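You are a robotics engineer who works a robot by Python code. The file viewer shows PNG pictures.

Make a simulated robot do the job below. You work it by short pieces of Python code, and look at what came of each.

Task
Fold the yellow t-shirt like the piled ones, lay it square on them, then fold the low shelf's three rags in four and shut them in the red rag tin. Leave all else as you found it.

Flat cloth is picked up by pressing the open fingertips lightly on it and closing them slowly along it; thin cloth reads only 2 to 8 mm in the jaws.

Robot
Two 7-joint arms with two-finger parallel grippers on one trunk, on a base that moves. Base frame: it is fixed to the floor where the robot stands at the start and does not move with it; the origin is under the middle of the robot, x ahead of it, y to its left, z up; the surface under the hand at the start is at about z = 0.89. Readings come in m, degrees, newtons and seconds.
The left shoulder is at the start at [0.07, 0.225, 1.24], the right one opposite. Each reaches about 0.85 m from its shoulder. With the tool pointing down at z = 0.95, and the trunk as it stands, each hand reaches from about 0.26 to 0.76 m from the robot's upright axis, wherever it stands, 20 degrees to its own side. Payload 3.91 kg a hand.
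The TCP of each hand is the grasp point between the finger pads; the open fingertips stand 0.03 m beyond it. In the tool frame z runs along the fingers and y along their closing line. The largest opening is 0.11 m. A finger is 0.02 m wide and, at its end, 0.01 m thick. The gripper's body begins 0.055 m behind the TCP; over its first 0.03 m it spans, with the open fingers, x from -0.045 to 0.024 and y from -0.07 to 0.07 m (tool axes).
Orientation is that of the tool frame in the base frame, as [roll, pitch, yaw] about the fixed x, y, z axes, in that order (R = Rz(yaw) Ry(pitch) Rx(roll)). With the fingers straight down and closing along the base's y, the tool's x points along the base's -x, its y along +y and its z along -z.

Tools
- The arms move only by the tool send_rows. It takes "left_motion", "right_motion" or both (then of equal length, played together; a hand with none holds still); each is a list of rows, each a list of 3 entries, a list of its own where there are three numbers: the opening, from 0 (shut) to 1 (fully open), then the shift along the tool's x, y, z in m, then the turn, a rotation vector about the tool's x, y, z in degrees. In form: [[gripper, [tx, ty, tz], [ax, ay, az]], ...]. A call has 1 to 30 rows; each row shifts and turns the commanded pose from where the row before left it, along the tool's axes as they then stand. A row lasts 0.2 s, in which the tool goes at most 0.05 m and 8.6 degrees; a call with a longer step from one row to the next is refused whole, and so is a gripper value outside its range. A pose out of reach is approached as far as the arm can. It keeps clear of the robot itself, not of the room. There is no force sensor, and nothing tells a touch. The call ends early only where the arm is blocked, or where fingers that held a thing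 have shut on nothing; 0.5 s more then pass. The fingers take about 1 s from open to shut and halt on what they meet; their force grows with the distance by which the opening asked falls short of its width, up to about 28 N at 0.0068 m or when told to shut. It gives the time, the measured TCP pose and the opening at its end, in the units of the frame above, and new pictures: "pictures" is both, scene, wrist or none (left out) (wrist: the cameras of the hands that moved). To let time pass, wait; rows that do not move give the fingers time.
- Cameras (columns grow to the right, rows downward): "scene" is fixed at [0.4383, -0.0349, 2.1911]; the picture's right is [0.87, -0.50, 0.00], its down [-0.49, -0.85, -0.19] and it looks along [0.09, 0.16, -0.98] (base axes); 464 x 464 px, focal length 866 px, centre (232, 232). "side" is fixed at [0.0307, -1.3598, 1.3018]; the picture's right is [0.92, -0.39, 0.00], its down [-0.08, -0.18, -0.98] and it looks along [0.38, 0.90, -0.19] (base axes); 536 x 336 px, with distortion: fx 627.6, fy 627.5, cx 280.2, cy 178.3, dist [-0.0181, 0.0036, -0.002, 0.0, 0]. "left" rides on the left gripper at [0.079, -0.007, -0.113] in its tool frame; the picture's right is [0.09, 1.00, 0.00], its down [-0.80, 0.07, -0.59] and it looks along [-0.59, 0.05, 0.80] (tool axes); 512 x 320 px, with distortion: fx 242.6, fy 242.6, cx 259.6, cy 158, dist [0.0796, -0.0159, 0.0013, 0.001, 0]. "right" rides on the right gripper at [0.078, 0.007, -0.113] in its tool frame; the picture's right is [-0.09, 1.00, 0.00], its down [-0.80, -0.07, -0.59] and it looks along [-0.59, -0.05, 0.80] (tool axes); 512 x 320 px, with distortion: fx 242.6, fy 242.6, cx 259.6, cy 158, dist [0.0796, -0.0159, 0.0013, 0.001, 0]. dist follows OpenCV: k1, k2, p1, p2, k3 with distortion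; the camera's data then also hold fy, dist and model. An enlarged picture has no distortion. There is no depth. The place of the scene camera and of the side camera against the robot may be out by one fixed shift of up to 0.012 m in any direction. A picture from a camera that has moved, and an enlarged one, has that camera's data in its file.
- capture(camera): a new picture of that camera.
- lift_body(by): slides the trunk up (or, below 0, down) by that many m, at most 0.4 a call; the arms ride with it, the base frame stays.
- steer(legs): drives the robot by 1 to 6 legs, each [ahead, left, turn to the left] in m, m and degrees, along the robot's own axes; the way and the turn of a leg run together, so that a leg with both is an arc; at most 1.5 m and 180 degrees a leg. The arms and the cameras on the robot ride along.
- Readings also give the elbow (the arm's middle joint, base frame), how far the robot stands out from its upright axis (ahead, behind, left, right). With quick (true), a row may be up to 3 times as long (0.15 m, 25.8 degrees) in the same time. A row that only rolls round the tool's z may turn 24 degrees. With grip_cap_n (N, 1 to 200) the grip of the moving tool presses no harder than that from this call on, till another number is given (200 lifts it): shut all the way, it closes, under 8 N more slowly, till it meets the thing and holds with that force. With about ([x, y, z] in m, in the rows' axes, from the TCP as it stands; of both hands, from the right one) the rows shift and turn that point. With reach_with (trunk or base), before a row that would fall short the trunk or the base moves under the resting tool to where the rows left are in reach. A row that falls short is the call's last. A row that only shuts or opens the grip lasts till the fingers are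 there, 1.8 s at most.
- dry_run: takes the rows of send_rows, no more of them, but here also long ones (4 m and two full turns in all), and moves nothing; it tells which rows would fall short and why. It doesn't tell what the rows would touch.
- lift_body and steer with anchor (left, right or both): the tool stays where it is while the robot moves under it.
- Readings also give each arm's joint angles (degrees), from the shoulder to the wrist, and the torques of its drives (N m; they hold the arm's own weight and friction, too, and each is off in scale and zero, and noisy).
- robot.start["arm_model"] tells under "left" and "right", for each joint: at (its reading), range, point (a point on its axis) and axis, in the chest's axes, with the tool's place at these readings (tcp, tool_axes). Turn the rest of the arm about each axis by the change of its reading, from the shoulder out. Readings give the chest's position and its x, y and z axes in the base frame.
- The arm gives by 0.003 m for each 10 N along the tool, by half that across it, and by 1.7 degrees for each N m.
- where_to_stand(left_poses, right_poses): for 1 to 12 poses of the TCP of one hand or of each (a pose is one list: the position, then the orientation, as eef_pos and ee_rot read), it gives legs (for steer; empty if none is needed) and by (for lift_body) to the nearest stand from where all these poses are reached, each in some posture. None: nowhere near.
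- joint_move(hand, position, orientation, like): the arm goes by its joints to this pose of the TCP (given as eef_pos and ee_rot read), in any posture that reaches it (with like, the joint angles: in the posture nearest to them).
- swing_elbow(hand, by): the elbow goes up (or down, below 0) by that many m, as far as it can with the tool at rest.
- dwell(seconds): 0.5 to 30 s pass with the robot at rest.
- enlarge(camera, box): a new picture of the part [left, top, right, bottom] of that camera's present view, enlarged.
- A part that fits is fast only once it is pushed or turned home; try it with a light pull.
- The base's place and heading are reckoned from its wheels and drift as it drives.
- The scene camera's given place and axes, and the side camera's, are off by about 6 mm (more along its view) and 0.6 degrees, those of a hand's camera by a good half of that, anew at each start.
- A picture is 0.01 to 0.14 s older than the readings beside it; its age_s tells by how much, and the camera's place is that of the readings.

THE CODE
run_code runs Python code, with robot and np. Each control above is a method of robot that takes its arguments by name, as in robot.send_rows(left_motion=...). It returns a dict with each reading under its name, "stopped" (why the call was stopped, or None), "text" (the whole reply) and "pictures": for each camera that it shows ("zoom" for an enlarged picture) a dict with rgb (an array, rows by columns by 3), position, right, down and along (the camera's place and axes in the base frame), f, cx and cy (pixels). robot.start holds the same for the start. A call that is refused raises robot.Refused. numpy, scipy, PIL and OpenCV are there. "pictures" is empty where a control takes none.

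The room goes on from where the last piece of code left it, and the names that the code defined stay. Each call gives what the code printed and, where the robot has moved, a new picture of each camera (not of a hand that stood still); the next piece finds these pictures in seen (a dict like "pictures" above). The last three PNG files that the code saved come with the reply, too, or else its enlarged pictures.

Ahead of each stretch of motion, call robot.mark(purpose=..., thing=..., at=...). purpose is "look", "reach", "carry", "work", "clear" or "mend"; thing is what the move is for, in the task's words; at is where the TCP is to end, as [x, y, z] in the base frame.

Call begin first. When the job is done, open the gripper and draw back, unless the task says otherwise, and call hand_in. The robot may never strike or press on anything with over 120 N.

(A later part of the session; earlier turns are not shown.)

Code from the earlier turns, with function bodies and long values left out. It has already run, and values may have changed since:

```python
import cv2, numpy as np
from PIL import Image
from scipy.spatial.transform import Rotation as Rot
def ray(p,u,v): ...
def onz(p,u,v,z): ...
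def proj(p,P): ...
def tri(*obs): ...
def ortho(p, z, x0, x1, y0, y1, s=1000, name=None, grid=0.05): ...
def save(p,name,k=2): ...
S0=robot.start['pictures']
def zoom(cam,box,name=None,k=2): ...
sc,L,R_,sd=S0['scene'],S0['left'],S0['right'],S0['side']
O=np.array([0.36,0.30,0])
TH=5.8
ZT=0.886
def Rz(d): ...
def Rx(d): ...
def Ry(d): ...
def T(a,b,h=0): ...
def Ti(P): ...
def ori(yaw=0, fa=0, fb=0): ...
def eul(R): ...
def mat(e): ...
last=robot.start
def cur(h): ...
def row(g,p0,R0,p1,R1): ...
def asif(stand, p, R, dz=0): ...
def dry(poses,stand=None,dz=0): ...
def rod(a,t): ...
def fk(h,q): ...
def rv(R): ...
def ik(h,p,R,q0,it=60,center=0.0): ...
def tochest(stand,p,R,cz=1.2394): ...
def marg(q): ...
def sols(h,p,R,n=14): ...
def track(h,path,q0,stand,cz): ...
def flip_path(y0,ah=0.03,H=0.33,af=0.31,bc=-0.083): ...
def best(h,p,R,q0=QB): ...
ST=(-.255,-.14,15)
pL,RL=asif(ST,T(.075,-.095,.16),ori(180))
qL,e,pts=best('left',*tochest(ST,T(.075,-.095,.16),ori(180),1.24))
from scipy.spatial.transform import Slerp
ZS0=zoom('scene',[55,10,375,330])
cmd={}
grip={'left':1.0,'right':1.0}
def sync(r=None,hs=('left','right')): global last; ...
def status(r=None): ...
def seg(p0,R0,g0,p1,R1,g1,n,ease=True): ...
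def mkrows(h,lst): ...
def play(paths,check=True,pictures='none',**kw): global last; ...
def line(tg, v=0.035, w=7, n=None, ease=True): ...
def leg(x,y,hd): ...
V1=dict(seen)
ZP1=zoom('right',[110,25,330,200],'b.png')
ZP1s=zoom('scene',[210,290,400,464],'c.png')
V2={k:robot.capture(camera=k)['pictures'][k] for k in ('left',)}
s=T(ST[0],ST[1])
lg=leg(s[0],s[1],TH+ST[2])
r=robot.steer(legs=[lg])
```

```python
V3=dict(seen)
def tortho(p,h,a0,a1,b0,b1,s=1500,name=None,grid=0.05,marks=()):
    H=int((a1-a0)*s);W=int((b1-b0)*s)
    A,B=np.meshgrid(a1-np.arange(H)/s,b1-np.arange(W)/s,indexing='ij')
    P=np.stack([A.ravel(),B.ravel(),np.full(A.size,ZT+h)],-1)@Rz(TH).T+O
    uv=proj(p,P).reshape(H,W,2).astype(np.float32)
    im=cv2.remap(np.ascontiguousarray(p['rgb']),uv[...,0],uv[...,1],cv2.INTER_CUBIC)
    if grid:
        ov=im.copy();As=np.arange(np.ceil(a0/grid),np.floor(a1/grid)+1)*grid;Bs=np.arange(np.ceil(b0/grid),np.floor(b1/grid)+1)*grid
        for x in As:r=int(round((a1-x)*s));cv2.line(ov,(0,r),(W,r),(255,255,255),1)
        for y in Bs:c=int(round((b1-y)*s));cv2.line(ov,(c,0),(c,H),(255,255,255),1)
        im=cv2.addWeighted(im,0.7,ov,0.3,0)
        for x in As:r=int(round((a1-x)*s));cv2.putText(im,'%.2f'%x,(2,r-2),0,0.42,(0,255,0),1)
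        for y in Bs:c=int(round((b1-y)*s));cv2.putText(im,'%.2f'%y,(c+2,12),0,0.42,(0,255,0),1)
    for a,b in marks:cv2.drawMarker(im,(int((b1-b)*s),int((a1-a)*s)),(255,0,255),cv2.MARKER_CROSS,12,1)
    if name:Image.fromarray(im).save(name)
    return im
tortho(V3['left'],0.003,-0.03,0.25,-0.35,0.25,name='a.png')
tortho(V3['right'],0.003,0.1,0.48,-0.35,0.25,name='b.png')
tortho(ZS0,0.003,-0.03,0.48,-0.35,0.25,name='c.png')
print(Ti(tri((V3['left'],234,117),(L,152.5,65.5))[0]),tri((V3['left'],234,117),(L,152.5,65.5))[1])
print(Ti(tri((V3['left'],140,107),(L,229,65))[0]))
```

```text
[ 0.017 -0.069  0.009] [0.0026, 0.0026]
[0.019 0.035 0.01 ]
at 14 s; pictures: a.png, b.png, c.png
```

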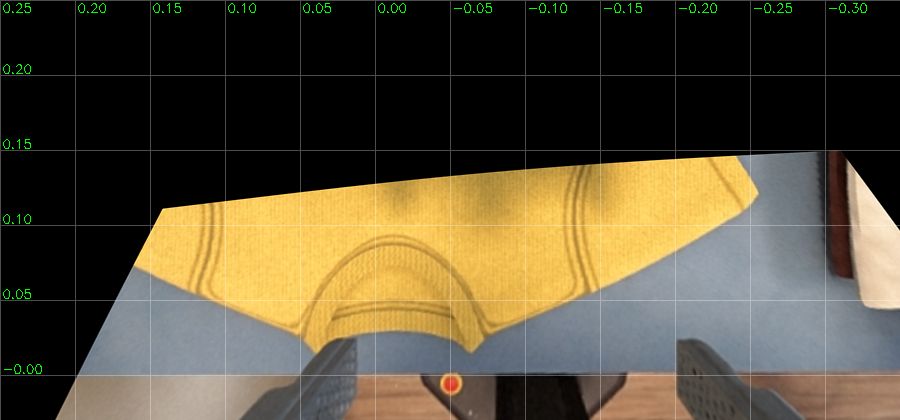

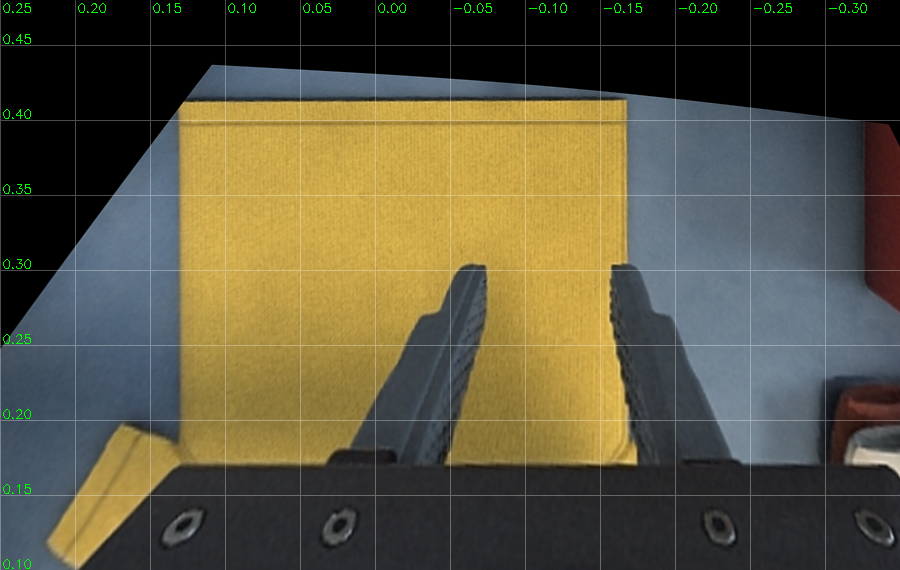

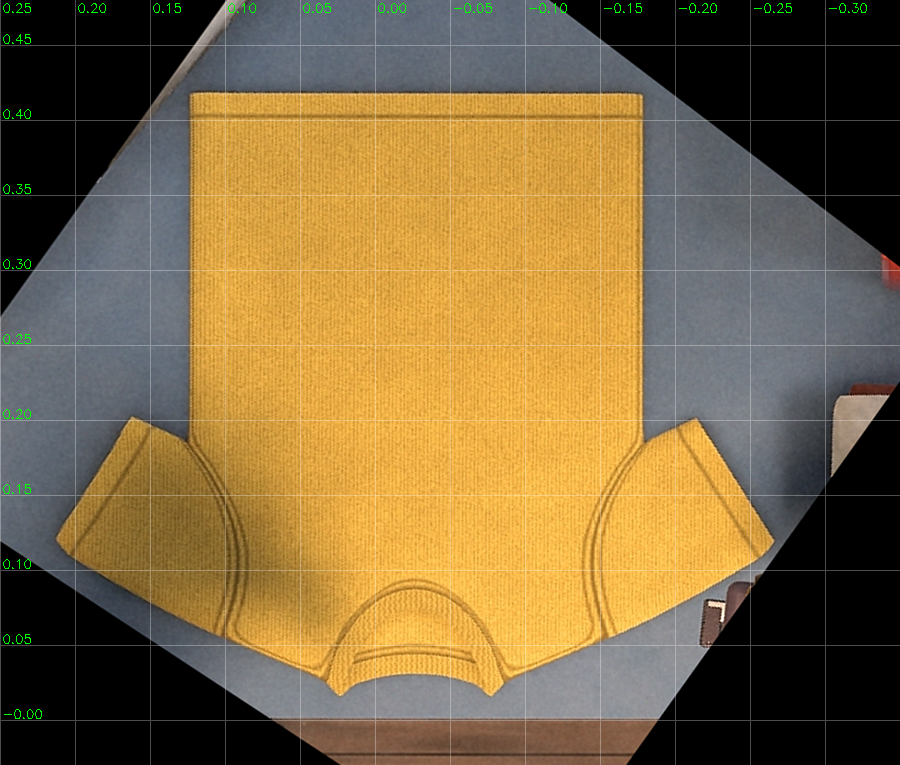

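```python
zs=zoom('side',[220,200,330,262])
ZPa=zoom('scene',[230,290,404,464])
# white shirt corners: near-left, far collar tip, far-left
print('near-left',Ti(tri((ZP1s,90/2,503/2),(zs,30/2,240/2))[0]))
print('far-left',Ti(tri((ZP1s,500/2,187/2),(zs,590/2,133/2))[0]),Ti(tri((ZP1s,500/2,187/2),(ZP1,186/2,376/2))[0]))
print('collar tip',Ti(tri((S0['scene'],377.5,447.5*0+432),(zs,897/2,357/2))[0]),Ti(tri((ZP1,803/2,180/2),(zs,897/2,357/2))[0]))
a=tortho(ZP1s,0.045,0.0,0.3,-0.56,-0.25,s=1500);b=tortho(S0['scene'],0.045,0.0,0.3,-0.56,-0.25,s=1500);c=tortho(R_,0.045,0.0,0.3,-0.56,-0.25,s=1500);d=tortho(V1['right'],0.045,0.0,0.3,-0.56,-0.25,s=1500)
Image.fromarray(np.vstack([np.hstack([a,b]),np.hstack([c,d])])).save('a.png')
```

```text
near-left [ 0.062 -0.318  0.036]
far-left [ 0.216 -0.314  0.042] [ 0.209 -0.311  0.044]
collar tip [ 0.189 -0.505  0.036] [ 0.191 -0.498  0.038]
at 14 s; pictures: a.png
```

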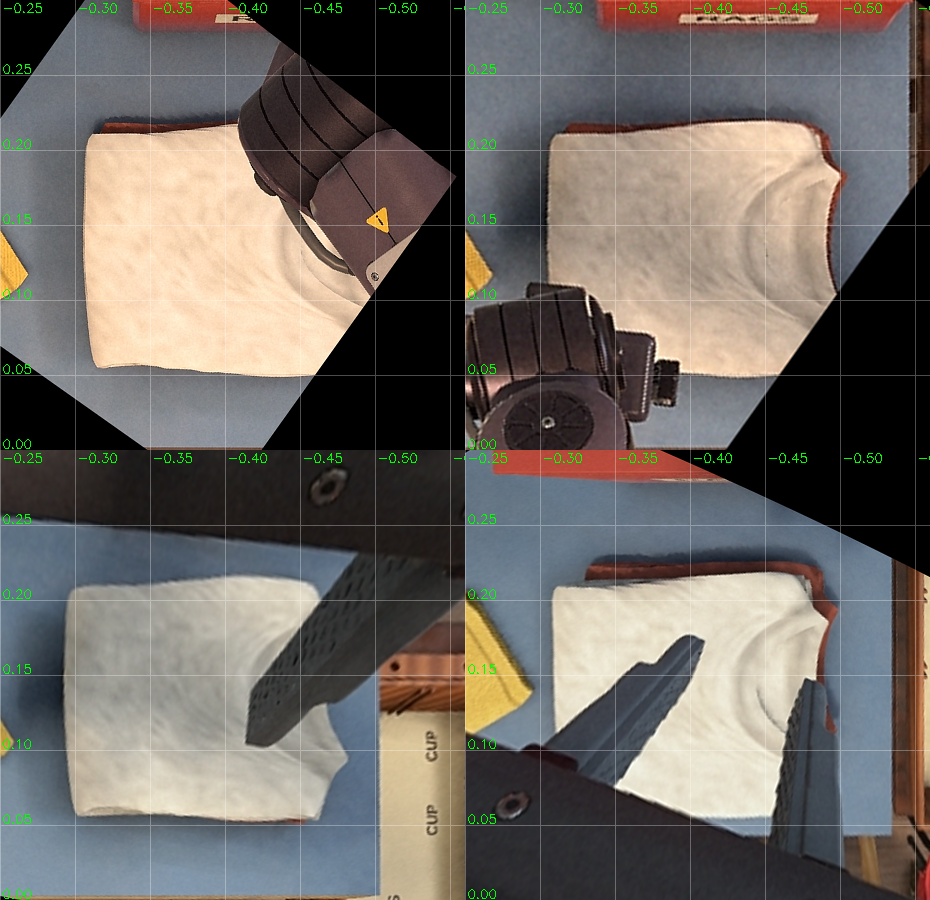

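```python
def force(h,r0,r1):
    q=r1[h+'_joint angles'];p,R,pts,axs=fk(h,q);J=np.cross(axs,p-pts)
    d=np.array(r1[h+'_joint torques'])-np.array(r0[h+'_joint torques'])
    F=np.linalg.lstsq(J,-d,rcond=None)[0];return F.round(1)
robot.mark(purpose='reach',thing='yellow t-shirt',at=[float(x) for x in T(.055,-.093,.033)])
ok=play(line({'left':(T(.055,-.093,.042),ori(180),.5),'right':(T(.399,-.098,.042),ori(180),.5)},v=0.025));status()
r_h=last
zoom('side',[150,140,330,230],'a.png');zoom('left',[160,60,360,185],'b.png');zoom('right',[160,60,360,185],'c.png')
```

```text
t 16.4 stopped None base [0.1213, 0.1354, 20.4] chest z 1.238
  left tab [ 0.056 -0.093  0.042] rot [-180.0, 0.2, 5.6] gap 0.055 lag [ 0.9 -0.3  0.1] q [ 116   -2 -120  117  -52   11   11] elb [0.375, 0.441, 1.363]
  right tab [ 0.399 -0.097  0.042] rot [179.8, 0.0, 5.7] gap 0.0538 lag [-0.4  1.1  0.4] q [  98    4 -129   45  -67   32  -30] elb [0.547, 0.052, 1.269]
at 16 s; pictures: scene, right, left, side, a.png, b.png, c.png
```

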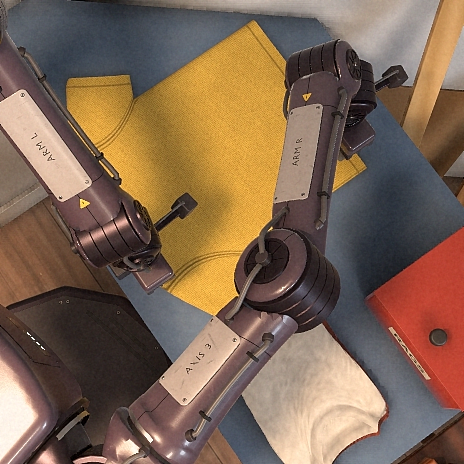

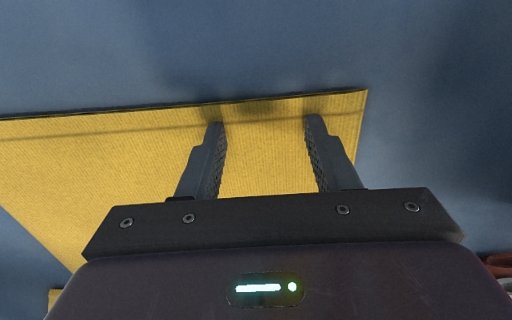

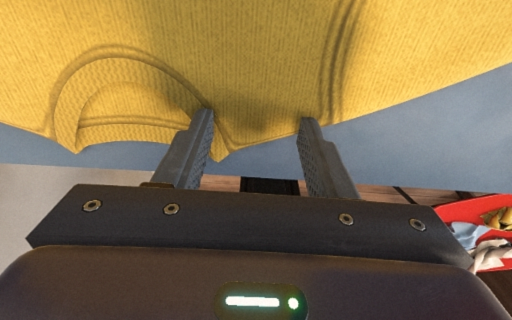

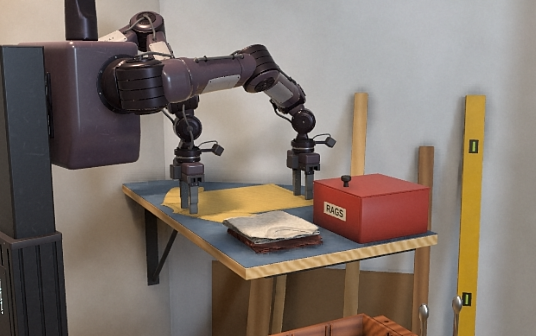

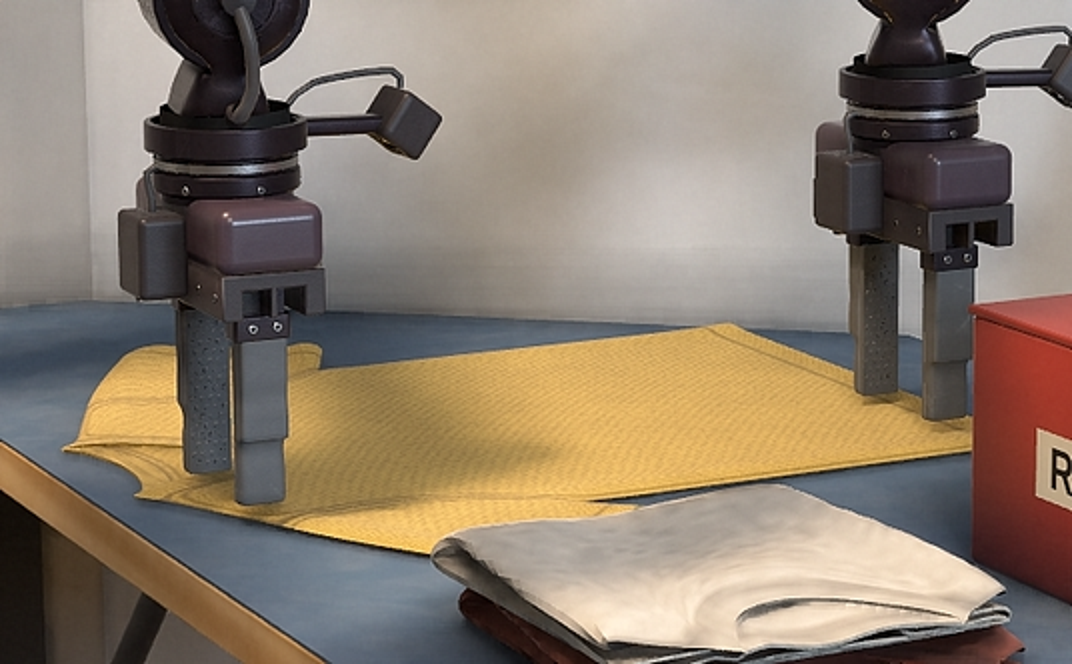

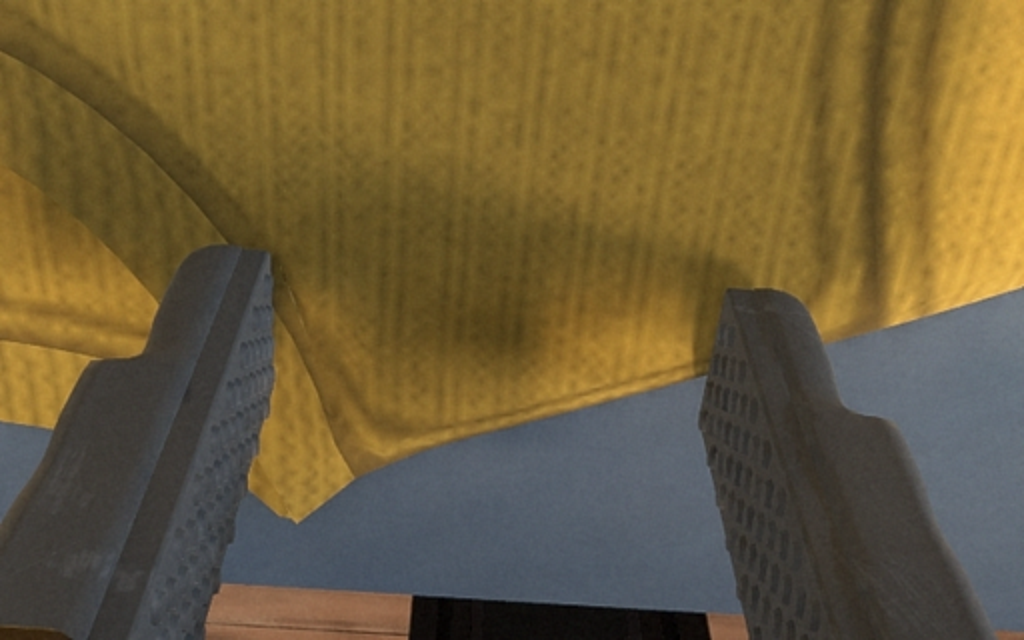

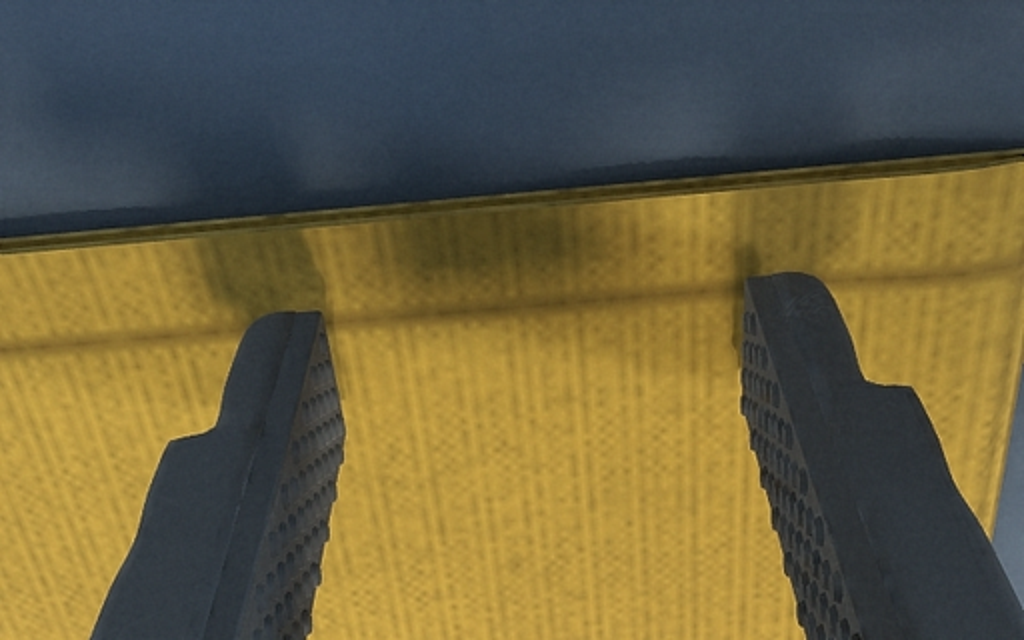

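```python
V4=dict(seen)
print(Ti(tri((V3['right'],310.5,5.5),(V4['right'],368.5,89))[0]),tri((V3['right'],310.5,5.5),(V4['right'],368.5,89))[1])
print(Ti(tri((V3['left'],234.5,117),(V4['left'],218,162))[0]),tri((V3['left'],234.5,117),(V4['left'],218,162))[1])
def hp(im):
    g=im[...,0].astype(np.float32);g=np.log(g+5);return cv2.GaussianBlur(g,(0,0),1)-cv2.GaussianBlur(g,(0,0),5)
for h,box in (('left',(0.065,0.105,-0.17,0.02)),('right',(0.385,0.425,-0.05,0.05))):
    sc_=[]
    for hh in np.arange(-0.01,0.016,0.002):
        A=hp(tortho(V3[h],hh,*box,grid=0));B=hp(tortho(V4[h],hh,*box,grid=0));sc_.append((round(hh,3),round(float(np.corrcoef(A.ravel(),B.ravel())[0,1]),2)))
    print(h,[(float(a),b) for a,b in sc_])
```

```text
[ 0.413 -0.168  0.001] [0.0001, 0.0001]
[ 0.021 -0.066  0.012] [0.0014, 0.0014]
left [(-0.01, -0.03), (-0.008, 0.09), (-0.006, 0.22), (-0.004, 0.35), (-0.002, 0.47), (0.0, 0.59), (0.002, 0.69), (0.004, 0.78), (0.006, 0.84), (0.008, 0.84), (0.01, 0.78), (0.012, 0.68), (0.014, 0.55)]
right [(-0.01, -0.4), (-0.008, -0.2), (-0.006, 0.08), (-0.004, 0.39), (-0.002, 0.66), (0.0, 0.83), (0.002, 0.89), (0.004, 0.82), (0.006, 0.6), (0.008, 0.3), (0.01, -0.01), (0.012, -0.24), (0.014, -0.36)]
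at 16 s; pictures: none, as the robot has not moved
```

```python
ok=play(line({'left':(T(.057,-.093,.031),ori(180),.5),'right':(T(.401,-.098,.030),ori(180),.5)},n=4));status()
for h in ('left','right'):print(h,force(h,r_h,last),last[h+'_joint torques'],r_h[h+'_joint torques'])
```

```text
t 17.4 stopped None base [0.1213, 0.1354, 20.4] chest z 1.2385
  left tab [ 0.057 -0.093  0.036] rot [-179.8, 0.0, 5.6] gap 0.055 lag [-0.  -0.5  5. ] q [ 116   -3 -120  116  -52   10   10] elb [0.378, 0.438, 1.358]
  right tab [ 0.4   -0.096  0.036] rot [180.0, -0.1, 5.7] gap 0.0538 lag [-1.4  1.5  6.1] q [  97    3 -130   43  -66   33  -30] elb [0.546, 0.057, 1.262]
left [-1.1  2.8 12.2] [9.14, 0.6, 4.76, -0.84, 0.59, -0.43, -0.08] [11.34, 2.66, 6.6, -0.64, 0.14, -0.13, -0.08]
right [-3.2 -0.9 10.9] [14.77, -0.22, 2.3, -2.8, 0.6, -0.34, 0.01] [19.81, 0.67, 4.11, -4.04, -0.07, 0.02, 0.0]
at 17 s; pictures: scene, right, left, side
```

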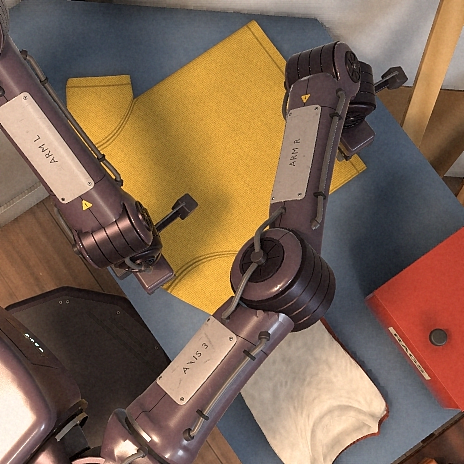

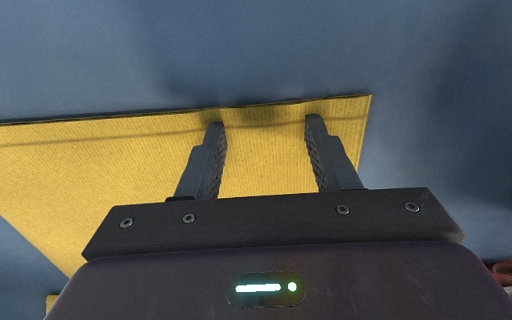

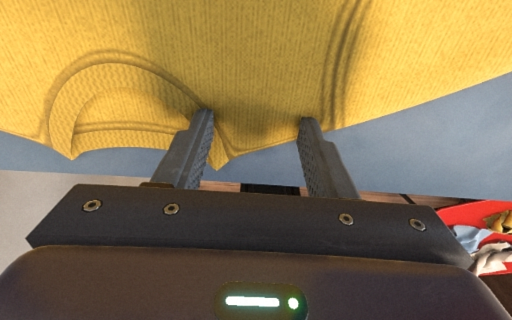

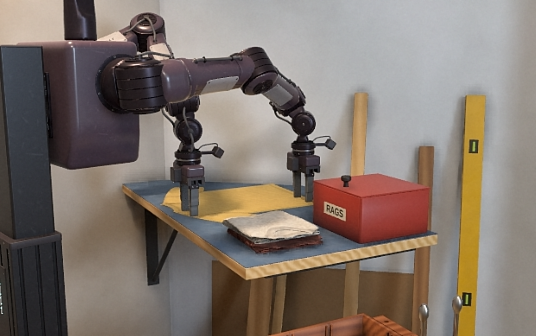

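```python
ZT=0.890   # table top by touch
def pair(ca,cb,h,ang,half=0.172,fa=0,g=0,faR=None):
    d=np.array([np.cos(np.radians(ang)),np.sin(np.radians(ang))])*half
    return {'left':(T(ca-d[0],cb-d[1],h+.03),ori(180+ang,fa=fa),g),'right':(T(ca+d[0],cb+d[1],h+.03),ori(180+ang,fa=fa if faR is None else faR),g)}
def topaths(lst):return {h:[x[h] for x in lst] for h in ('left','right')}
def dryp(paths,dz=0,stand=None):
    out=[]
    for h,l in paths.items():
        out.append(dry({h:[(p-np.array([0,0,dz]),R) for p,R,g in l]},stand))
    return out
keys=[pair(.229,-.095,.05,0),pair(.229,-.095,.15,0),pair(.21,-.095,.24,-15),pair(.17,-.095,.31,-40),pair(.11,-.092,.33,-68),pair(.04,-.088,.33,-90),pair(.04,-.088,.29,-90),pair(.10,-.088,.21,-90),pair(.2,-.088,.11,-90),pair(.31,-.088,.005,-90)]
for dz in (0,0.05,0.10,0.15):print(dz,dryp(topaths(keys),dz))
```

```text
0 ['every row is in reach', 'right hand would fall short: row 6, 7 (row 6: joint 1, 5 at its end (1 is at the shoulder); short by 0.113 m and 19.0 degrees; another posture of the arm reaches the last pose; with reach_with the robot looks for a place from which the rows are in reach)']
0.05 ['every row is in reach', 'right hand would fall short: row 7, 8 (row 7: joint 1, 4, 5 at its end (1 is at the shoulder); short by 0.038 m and 0.0 degrees; another posture of the arm reaches the last pose; with reach_with the robot looks for a place from which the rows are in reach)']
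0.1 ['every row is in reach', 'right hand would fall short: row 6, 7, 8 (row 6: joint 4, 5 at its end (1 is at the shoulder); short by 0.031 m and 5.0 degrees; another posture of the arm reaches the last pose; with reach_with the robot looks for a place from which the rows are in reach)']
0.15 ['every row is in reach', 'right hand would fall short: row 6, 7, 8 (row 6: joint 4, 5 at its end (1 is at the shoulder); short by 0.048 m and 7.0 degrees; another posture of the arm reaches the last pose; with reach_with the robot looks for a place from which the rows are in reach)']
at 17 s; pictures: scene, side
```

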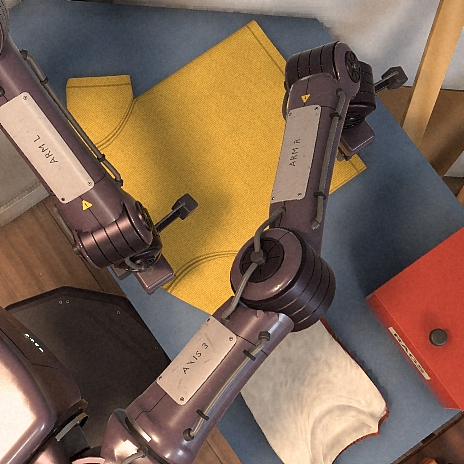

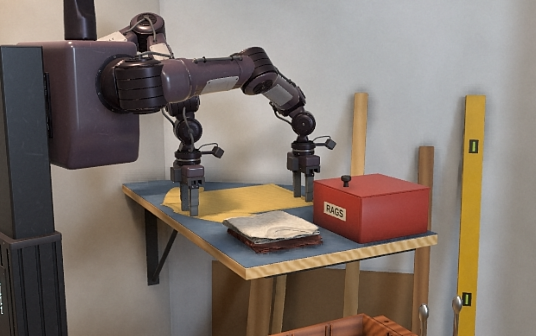

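```python
def mapstand(st,x):
    return {h:asif(st,p,R)+(g,) for h,(p,R,g) in x.items()}
for S2 in [(-.28,-.13,-2),(-.295,-.13,-2)]:
  k2=[mapstand(S2,pair(*a)) for a in [(.05,-.088,.33,-90),(.05,-.088,.29,-90),(.10,-.088,.21,-90),(.2,-.088,.11,-90),(.315,-.088,.005,-90)]]
  print([Ti(k2[0][h][0]).round(3) for h in k2[0]])
  keys=[pair(.229,-.095,.05,0),pair(.229,-.095,.15,0),pair(.21,-.095,.24,-15),pair(.15,-.07,.31,-42)]+k2
  for dz in (0,0.05,0.10):print(dz,dryp(topaths(keys),dz))
```

```text
[array([0.001, 0.16 , 0.36 ]), array([ 0.099, -0.17 ,  0.36 ])]
0 ['left hand would fall short: row 5, 6 (row 5: joint 1, 5 at its end (1 is at the shoulder); short by 0.039 m and 10.0 degrees; another posture of the arm reaches the last pose; with reach_with the robot looks for a place from which the rows are in reach)', 'every row is in reach']
0.05 ['every row is in reach', 'right hand would fall short: row 7 (row 7: the arm would meet the other arm; short by 0.087 m and 0.0 degrees; another posture of the arm reaches the last pose; with reach_with the robot looks for a place from which the rows are in reach)']
0.1 ['every row is in reach', 'right hand would fall short: row 5, 6, 7 (row 5: the arm would meet the other arm; short by 0.006 m and 1.0 degrees; another posture of the arm reaches the last pose; with reach_with the robot looks for a place from which the rows are in reach)']
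[array([0.015, 0.164, 0.36 ]), array([ 0.114, -0.166,  0.36 ])]
0 ['left hand would fall short: row 5 (row 5: joint 1, 5 at its end (1 is at the shoulder); short by 0.035 m and 9.0 degrees; another posture of the arm reaches the last pose; with reach_with the robot looks for a place from which the rows are in reach)', 'every row is in reach']
0.05 ['every row is in reach', 'every row is in reach']
0.1 ['every row is in reach', 'right hand would fall short: row 6 (row 6: the arm would meet the other arm; short by 0.008 m and 0.0 degrees; another posture of the arm reaches the last pose; with reach_with the robot looks for a place from which the rows are in reach)']
at 17 s; pictures: scene, side
```

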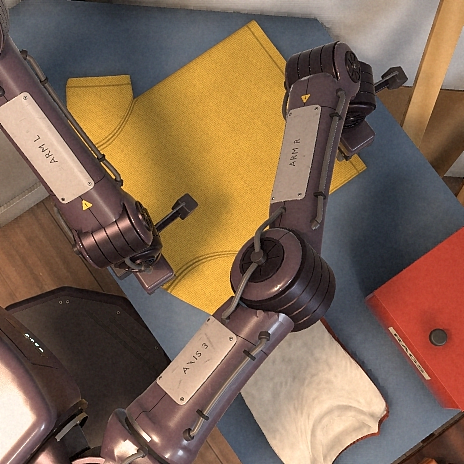

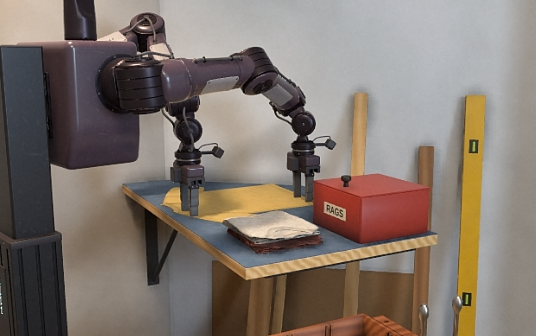

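```python
def fromchest(stand,v,cz):
    s=T(stand[0],stand[1]);s[2]=cz;return Ti(s+Rz(TH+stand[2])@v)
def walld(v):  # distance to the two walls, table coords
    return min(0.378-v[1],((0.373-0.858*(v[0]-0.147))-v[1])*0.759+0.003)
def dense(keys,step=0.03):
    out=[keys[0]]
    for A,B in zip(keys[:-1],keys[1:]):
        n=int(np.ceil(max(max(np.linalg.norm(A[h][0]-B[h][0])/step,np.degrees(np.linalg.norm(rv(A[h][1]@B[h][1].T)))/7) for h in A)));n=max(n,1)
        ss={h:seg(*A[h],*B[h],n,False) for h in A}
        out+=[{h:ss[h][i] for h in A} for i in range(n)]
    return out
def simwall(keys,stand,cz,q0,c=0.03):
    q=dict(q0);res=[]
    for x in dense(keys):
        rr=[]
        for h in ('left','right'):
            q[h],e,pts=ik(h,*tochest(stand,x[h][0],x[h][1],cz),q[h],it=10,center=c)
            rr+=[e,marg(q[h]),walld(fromchest(stand,pts[3],cz)),walld(fromchest(stand,pts[5],cz))]
        res.append(rr)
    res=np.array(res);print('  L err %.3f marg %d elbow-wall %.3f wrist-wall %.3f | R err %.3f marg %d'%(res[:,0].max(),res[:,1].min(),res[:,2].min(),res[:,3].min(),res[:,4].max(),res[:,5].min()))
    return q
def restand(x,sa,sb):
    out={}
    A=T(sa[0],sa[1]);B=T(sb[0],sb[1]);Rr=Rz(sb[2]-sa[2])
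    for h,(p,R,g) in x.items():out[h]=(B+Rr@(p-A),Rr@R,g)
    return out
qn={h:np.array(last[h+'_joint angles']) for h in ('left','right')}
for S2 in [(-.29,-.21,0),(-.29,-.21,5),(-.30,-.21,8)]:
  for cz in (1.30,1.34):
    hang=pair(.05,-.088,.33,-90);hang1=restand(hang,S2,ST)
    print(S2,cz,[Ti(hang1[h][0]).round(3) for h in hang1])
    q=simwall([pair(.229,-.095,cz-1.24,0),pair(.229,-.095,.15,0),pair(.21,-.07,.24,-15),pair(.15,-.03,.31,-45),hang1],ST,cz,qn)
    q=simwall([pair(*a) for a in [(.05,-.088,.33,-90),(.05,-.088,.29,-90),(.10,-.088,.21,-90),(.2,-.088,.11,-90),(.315,-.088,.005,-90)]],S2,cz,q)
```

```text
(-0.29, -0.21, 0) 1.3 [array([-0.003,  0.232,  0.36 ]), array([ 0.086, -0.1  ,  0.36 ])]
  L err 0.024 marg 0 elbow-wall 0.052 wrist-wall 0.158 | R err 0.000 marg 3
  L err 0.024 marg 0 elbow-wall 0.112 wrist-wall 0.117 | R err 0.000 marg 9
(-0.29, -0.21, 0) 1.34 [array([-0.003,  0.232,  0.36 ]), array([ 0.086, -0.1  ,  0.36 ])]
  L err 0.007 marg 0 elbow-wall 0.033 wrist-wall 0.153 | R err 0.000 marg 4
  L err 0.007 marg 0 elbow-wall 0.102 wrist-wall 0.117 | R err 0.000 marg 9
(-0.29, -0.21, 5) 1.3 [array([0.029, 0.209, 0.36 ]), array([ 0.089, -0.13 ,  0.36 ])]
  L err 0.000 marg 0 elbow-wall 0.058 wrist-wall 0.173 | R err 0.000 marg 3
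  L err 0.000 marg 0 elbow-wall 0.122 wrist-wall 0.117 | R err 0.000 marg 11
(-0.29, -0.21, 5) 1.34 [array([0.029, 0.209, 0.36 ]), array([ 0.089, -0.13 ,  0.36 ])]
  L err 0.000 marg 0 elbow-wall 0.039 wrist-wall 0.173 | R err 0.000 marg 4
  L err 0.000 marg 0 elbow-wall 0.110 wrist-wall 0.117 | R err 0.000 marg 12
(-0.3, -0.21, 8) 1.3 [array([0.057, 0.194, 0.36 ]), array([ 0.098, -0.147,  0.36 ])]
  L err 0.000 marg 2 elbow-wall 0.070 wrist-wall 0.187 | R err 0.000 marg 3
  L err 0.000 marg 2 elbow-wall 0.135 wrist-wall 0.117 | R err 0.000 marg 9
(-0.3, -0.21, 8) 1.34 [array([0.057, 0.194, 0.36 ]), array([ 0.098, -0.147,  0.36 ])]
  L err 0.000 marg 5 elbow-wall 0.055 wrist-wall 0.187 | R err 0.000 marg 4
  L err 0.000 marg 5 elbow-wall 0.123 wrist-wall 0.117 | R err 0.000 marg 11
at 17 s; pictures: none, as the robot has not moved
```

```python
robot.mark(purpose='reach',thing='yellow t-shirt',at=[float(x) for x in T(.057,-.093,.032)])
P={}
for h,dz in (('left',.0025),('right',.0035)):
    p,R=cmd[h];p=p+[0,0,dz]
    P[h]=[(p,R,g) for g in [.5,.45,.4,.35,.3,.25,.2,.15,.1,.05,0,0]]
ok=play(P,check=False);status()
for h in ('left','right'):print(h,force(h,r_h,last))
zoom('left',[160,60,360,185],'b.png');zoom('right',[160,60,360,185],'c.png')
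```

```text
t 26.7 stopped None base [0.1213, 0.1354, 20.4] chest z 1.238
  left tab [ 0.059 -0.093  0.032] rot [180.0, 0.0, 5.7] gap 0.0055 lag [ 1.5 -0.   2.8] q [ 116   -3 -120  116  -52   10   10] elb [0.377, 0.44, 1.358]
  right tab [ 0.401 -0.097  0.032] rot [-179.8, -0.2, 5.7] gap 0.0039 lag [-0.2  1.4  2.8] q [  97    3 -129   44  -66   32  -30] elb [0.547, 0.054, 1.264]
left [1.4 0.1 6.1]
right [-0.5 -0.5  5.3]
at 27 s; pictures: scene, right, left, side, b.png, c.png
```

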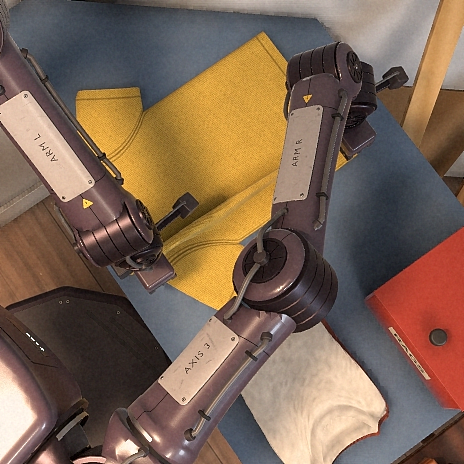

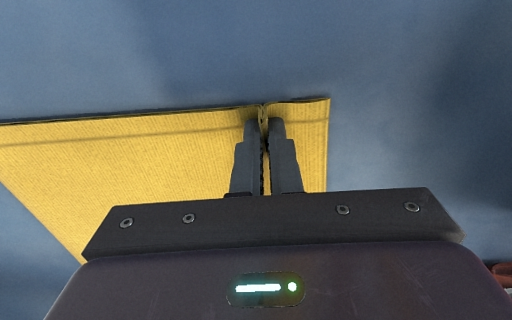

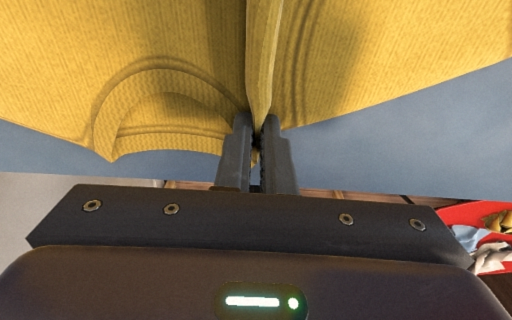

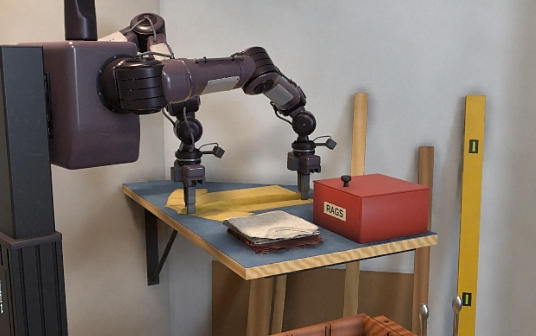

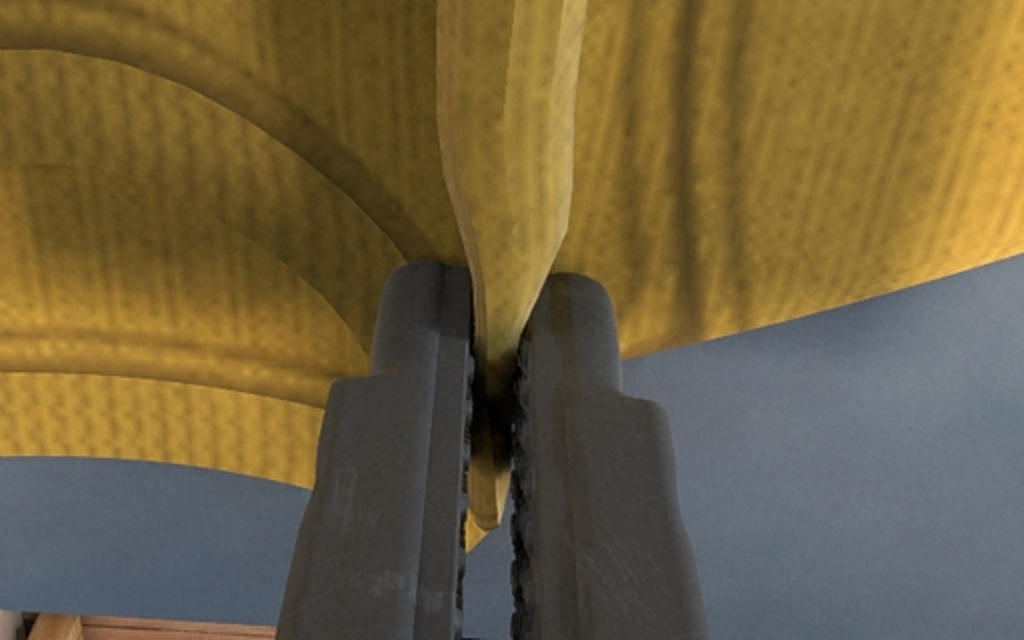

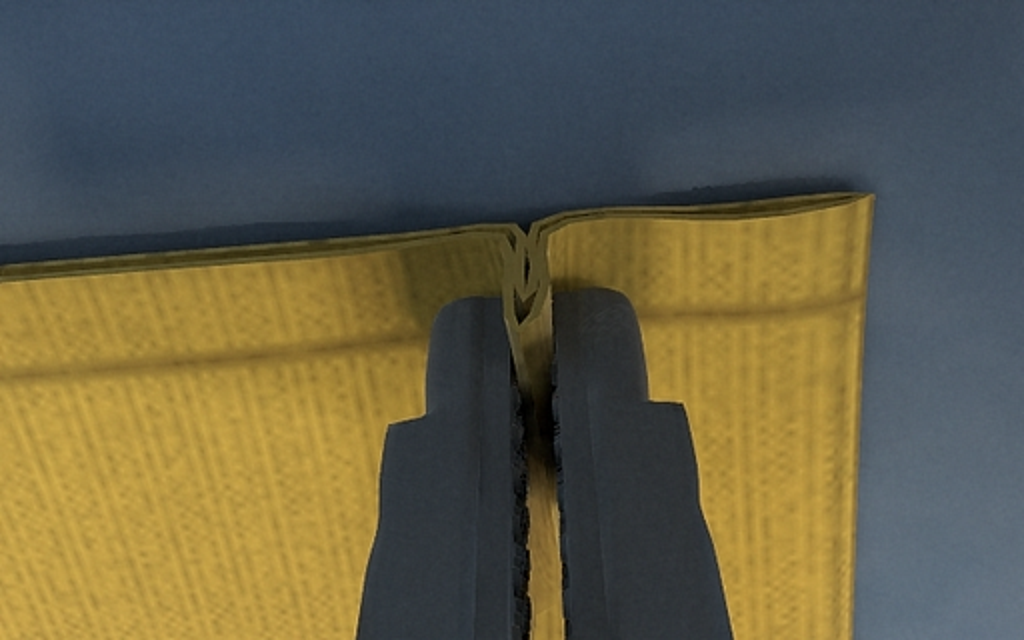

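```python
S2=(-.30,-.21,8)
def smooth(keys,v=0.025,w=4.5,hands=None):
    # keys: list of {hand:(p,R,g)}; starts at the commanded pose; rounded corners, eased speed
    hs=list(keys[0].keys());K=[{h:(cmd[h][0],cmd[h][1],grip[h]) for h in hs}]+keys
    from scipy.interpolate import PchipInterpolator
    d=[0]
    for A,B in zip(K[:-1],K[1:]):
        d.append(d[-1]+max(1e-3,max(max(np.linalg.norm(A[h][0]-B[h][0])/v,np.degrees(np.linalg.norm(rv(B[h][1]@A[h][1].T)))/w,abs(A[h][2]-B[h][2])/0.25) for h in hs)))
    d=np.array(d);N=int(np.ceil(d[-1]+1.5))
    vel=np.minimum(1,np.minimum(np.arange(N)+1,N-np.arange(N))/2.5);u=np.cumsum(vel)/vel.sum()*d[-1];u[-1]=d[-1]
    out={}
    for h in hs:
        Pp=PchipInterpolator(d,np.array([k[h][0] for k in K]))(u)
        Rr=Slerp(d,Rot.from_matrix([k[h][1] for k in K]))(np.clip(u,0,d[-1])).as_matrix()
        G=np.interp(u,d,[k[h][2] for k in K])
        out[h]=[(Pp[i],Rr[i],G[i]) for i in range(N)]
    return out
mid=pair(.17,-.045,.33,-38)
qn={h:np.array(last[h+'_joint angles']) for h in ('left','right')}
q=simwall([pair(.229,-.095,.09,0),pair(.225,-.09,.17,-3),pair(.20,-.07,.26,-18),mid],ST,1.328,qn)
m2=restand(mid,ST,S2);print([Ti(m2[h][0]) for h in m2])
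q=simwall([m2,pair(.05,-.088,.33,-90),pair(.05,-.088,.29,-90),pair(.10,-.088,.21,-90),pair(.2,-.088,.11,-90),pair(.315,-.088,.005,-90)],S2,1.328,q)
robot.mark(purpose='work',thing='yellow t-shirt: turn it face down',at=[float(x) for x in mid['left'][0]])
r=robot.lift_body(by=0.09);sync(r);status()
```

```text
L err 0.000 marg 13 elbow-wall 0.098 wrist-wall 0.317 | R err 0.000 marg 2
[array([ 0.012, -0.046,  0.36 ]), array([ 0.255, -0.289,  0.36 ])]
  L err 0.000 marg 5 elbow-wall 0.127 wrist-wall 0.117 | R err 0.000 marg 4
t 28.4 stopped None base [0.1213, 0.1354, 20.4] chest z 1.3276
  left tab [ 0.059 -0.094  0.12 ] rot [179.9, 0.2, 5.7] gap 0.0051 lag [0. 0. 0.] q [ 116   -3 -120  116  -51   10   11] elb [0.377, 0.439, 1.447]
  right tab [ 0.402 -0.097  0.119] rot [-179.8, 0.1, 5.8] gap 0.0039 lag [0. 0. 0.] q [  98    3 -130   44  -65   33  -30] elb [0.547, 0.054, 1.354]
at 28 s; pictures: scene, right, left, side
```

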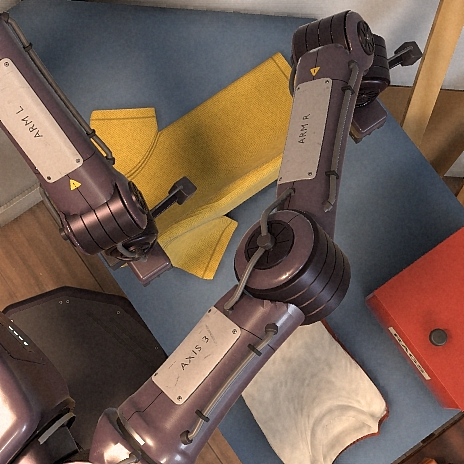

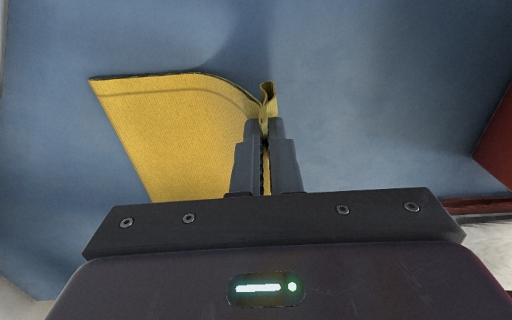

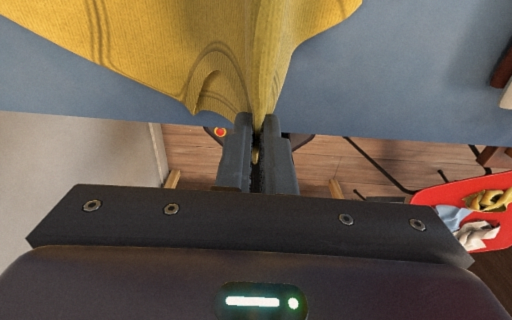

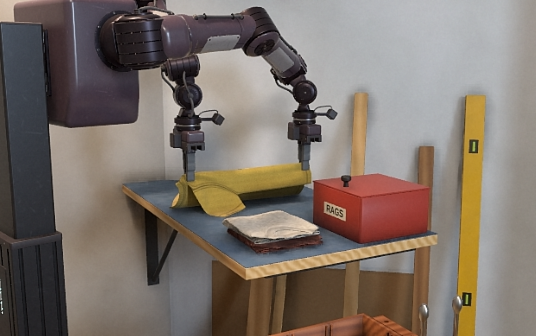

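```python
mid=pair(.175,-.055,.33,-36)
P=smooth([pair(.226,-.09,.17,-2),pair(.205,-.075,.26,-15),mid],v=0.022,w=4)
ok=play(P);status()
print(walld(Ti(last['left_elbow'])))
```

```text
t 32.8 stopped None base [0.1213, 0.1354, 20.4] chest z 1.3288
  left tab [0.033 0.046 0.361] rot [-179.9, -0.2, -30.1] gap 0.0051 lag [-3.1 -0.1  0.7] q [ 152   35 -112  132  -67   47  -44] elb [0.172, 0.565, 1.552]
  right tab [ 0.311 -0.155  0.361] rot [-179.9, -0.4, -29.9] gap 0.0039 lag [-2.7  1.   1.2] q [ 137   19 -131   83  -75   46   14] elb [0.487, -0.056, 1.532]
0.09535802828997725
at 33 s; pictures: scene, right, left, side
```

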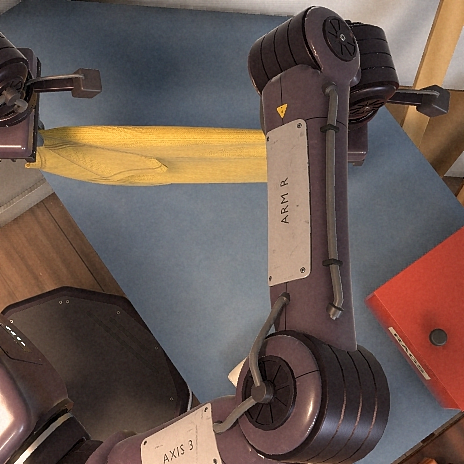

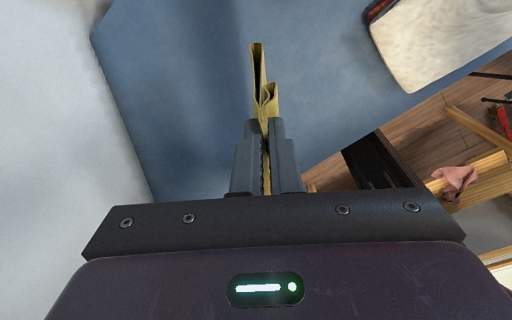

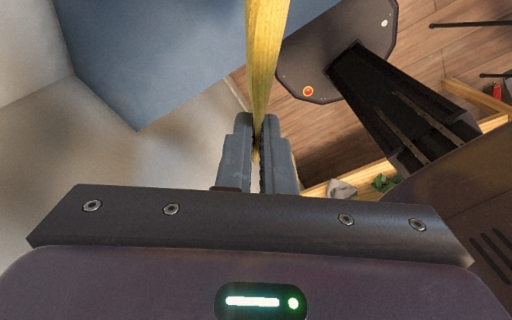

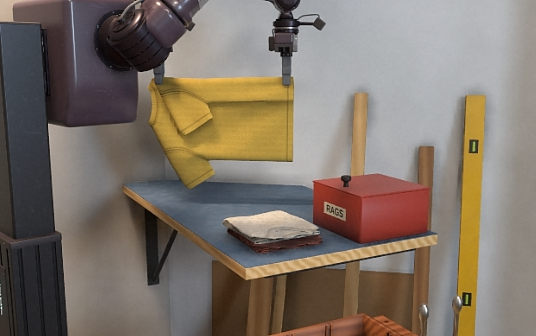

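```python
V5=dict(seen)
Z5a=zoom('left',[290,100,512,215],'a.png');Z5b=zoom('right',[400,100,512,260],'b.png');zoom('side',[130,50,320,200],'c.png')
s=T(S2[0],S2[1]);lg=leg(s[0],s[1],TH+S2[2]);print(s,lg)
r=robot.steer(legs=[lg]);sync(r);status()
```

```text
[0.083 0.061 0.89 ] [-0.05881877205485646, -0.060042321149105335, -6.599999999999998]
t 35.1 stopped None base [0.0801, 0.0654, 13.8] chest z 1.3288
  left tab [ 0.002 -0.064  0.362] rot [-179.6, -0.1, -36.8] gap 0.0051 lag [0. 0. 0.] q [ 152   35 -112  132  -67   47  -44] elb [0.182, 0.481, 1.552]
  right tab [ 0.256 -0.296  0.362] rot [-179.8, -0.2, -36.8] gap 0.0039 lag [0. 0. 0.] q [ 137   19 -131   83  -75   46   14] elb [0.423, -0.172, 1.532]
at 35 s; pictures: scene, right, left, side, a.png, b.png, c.png
```

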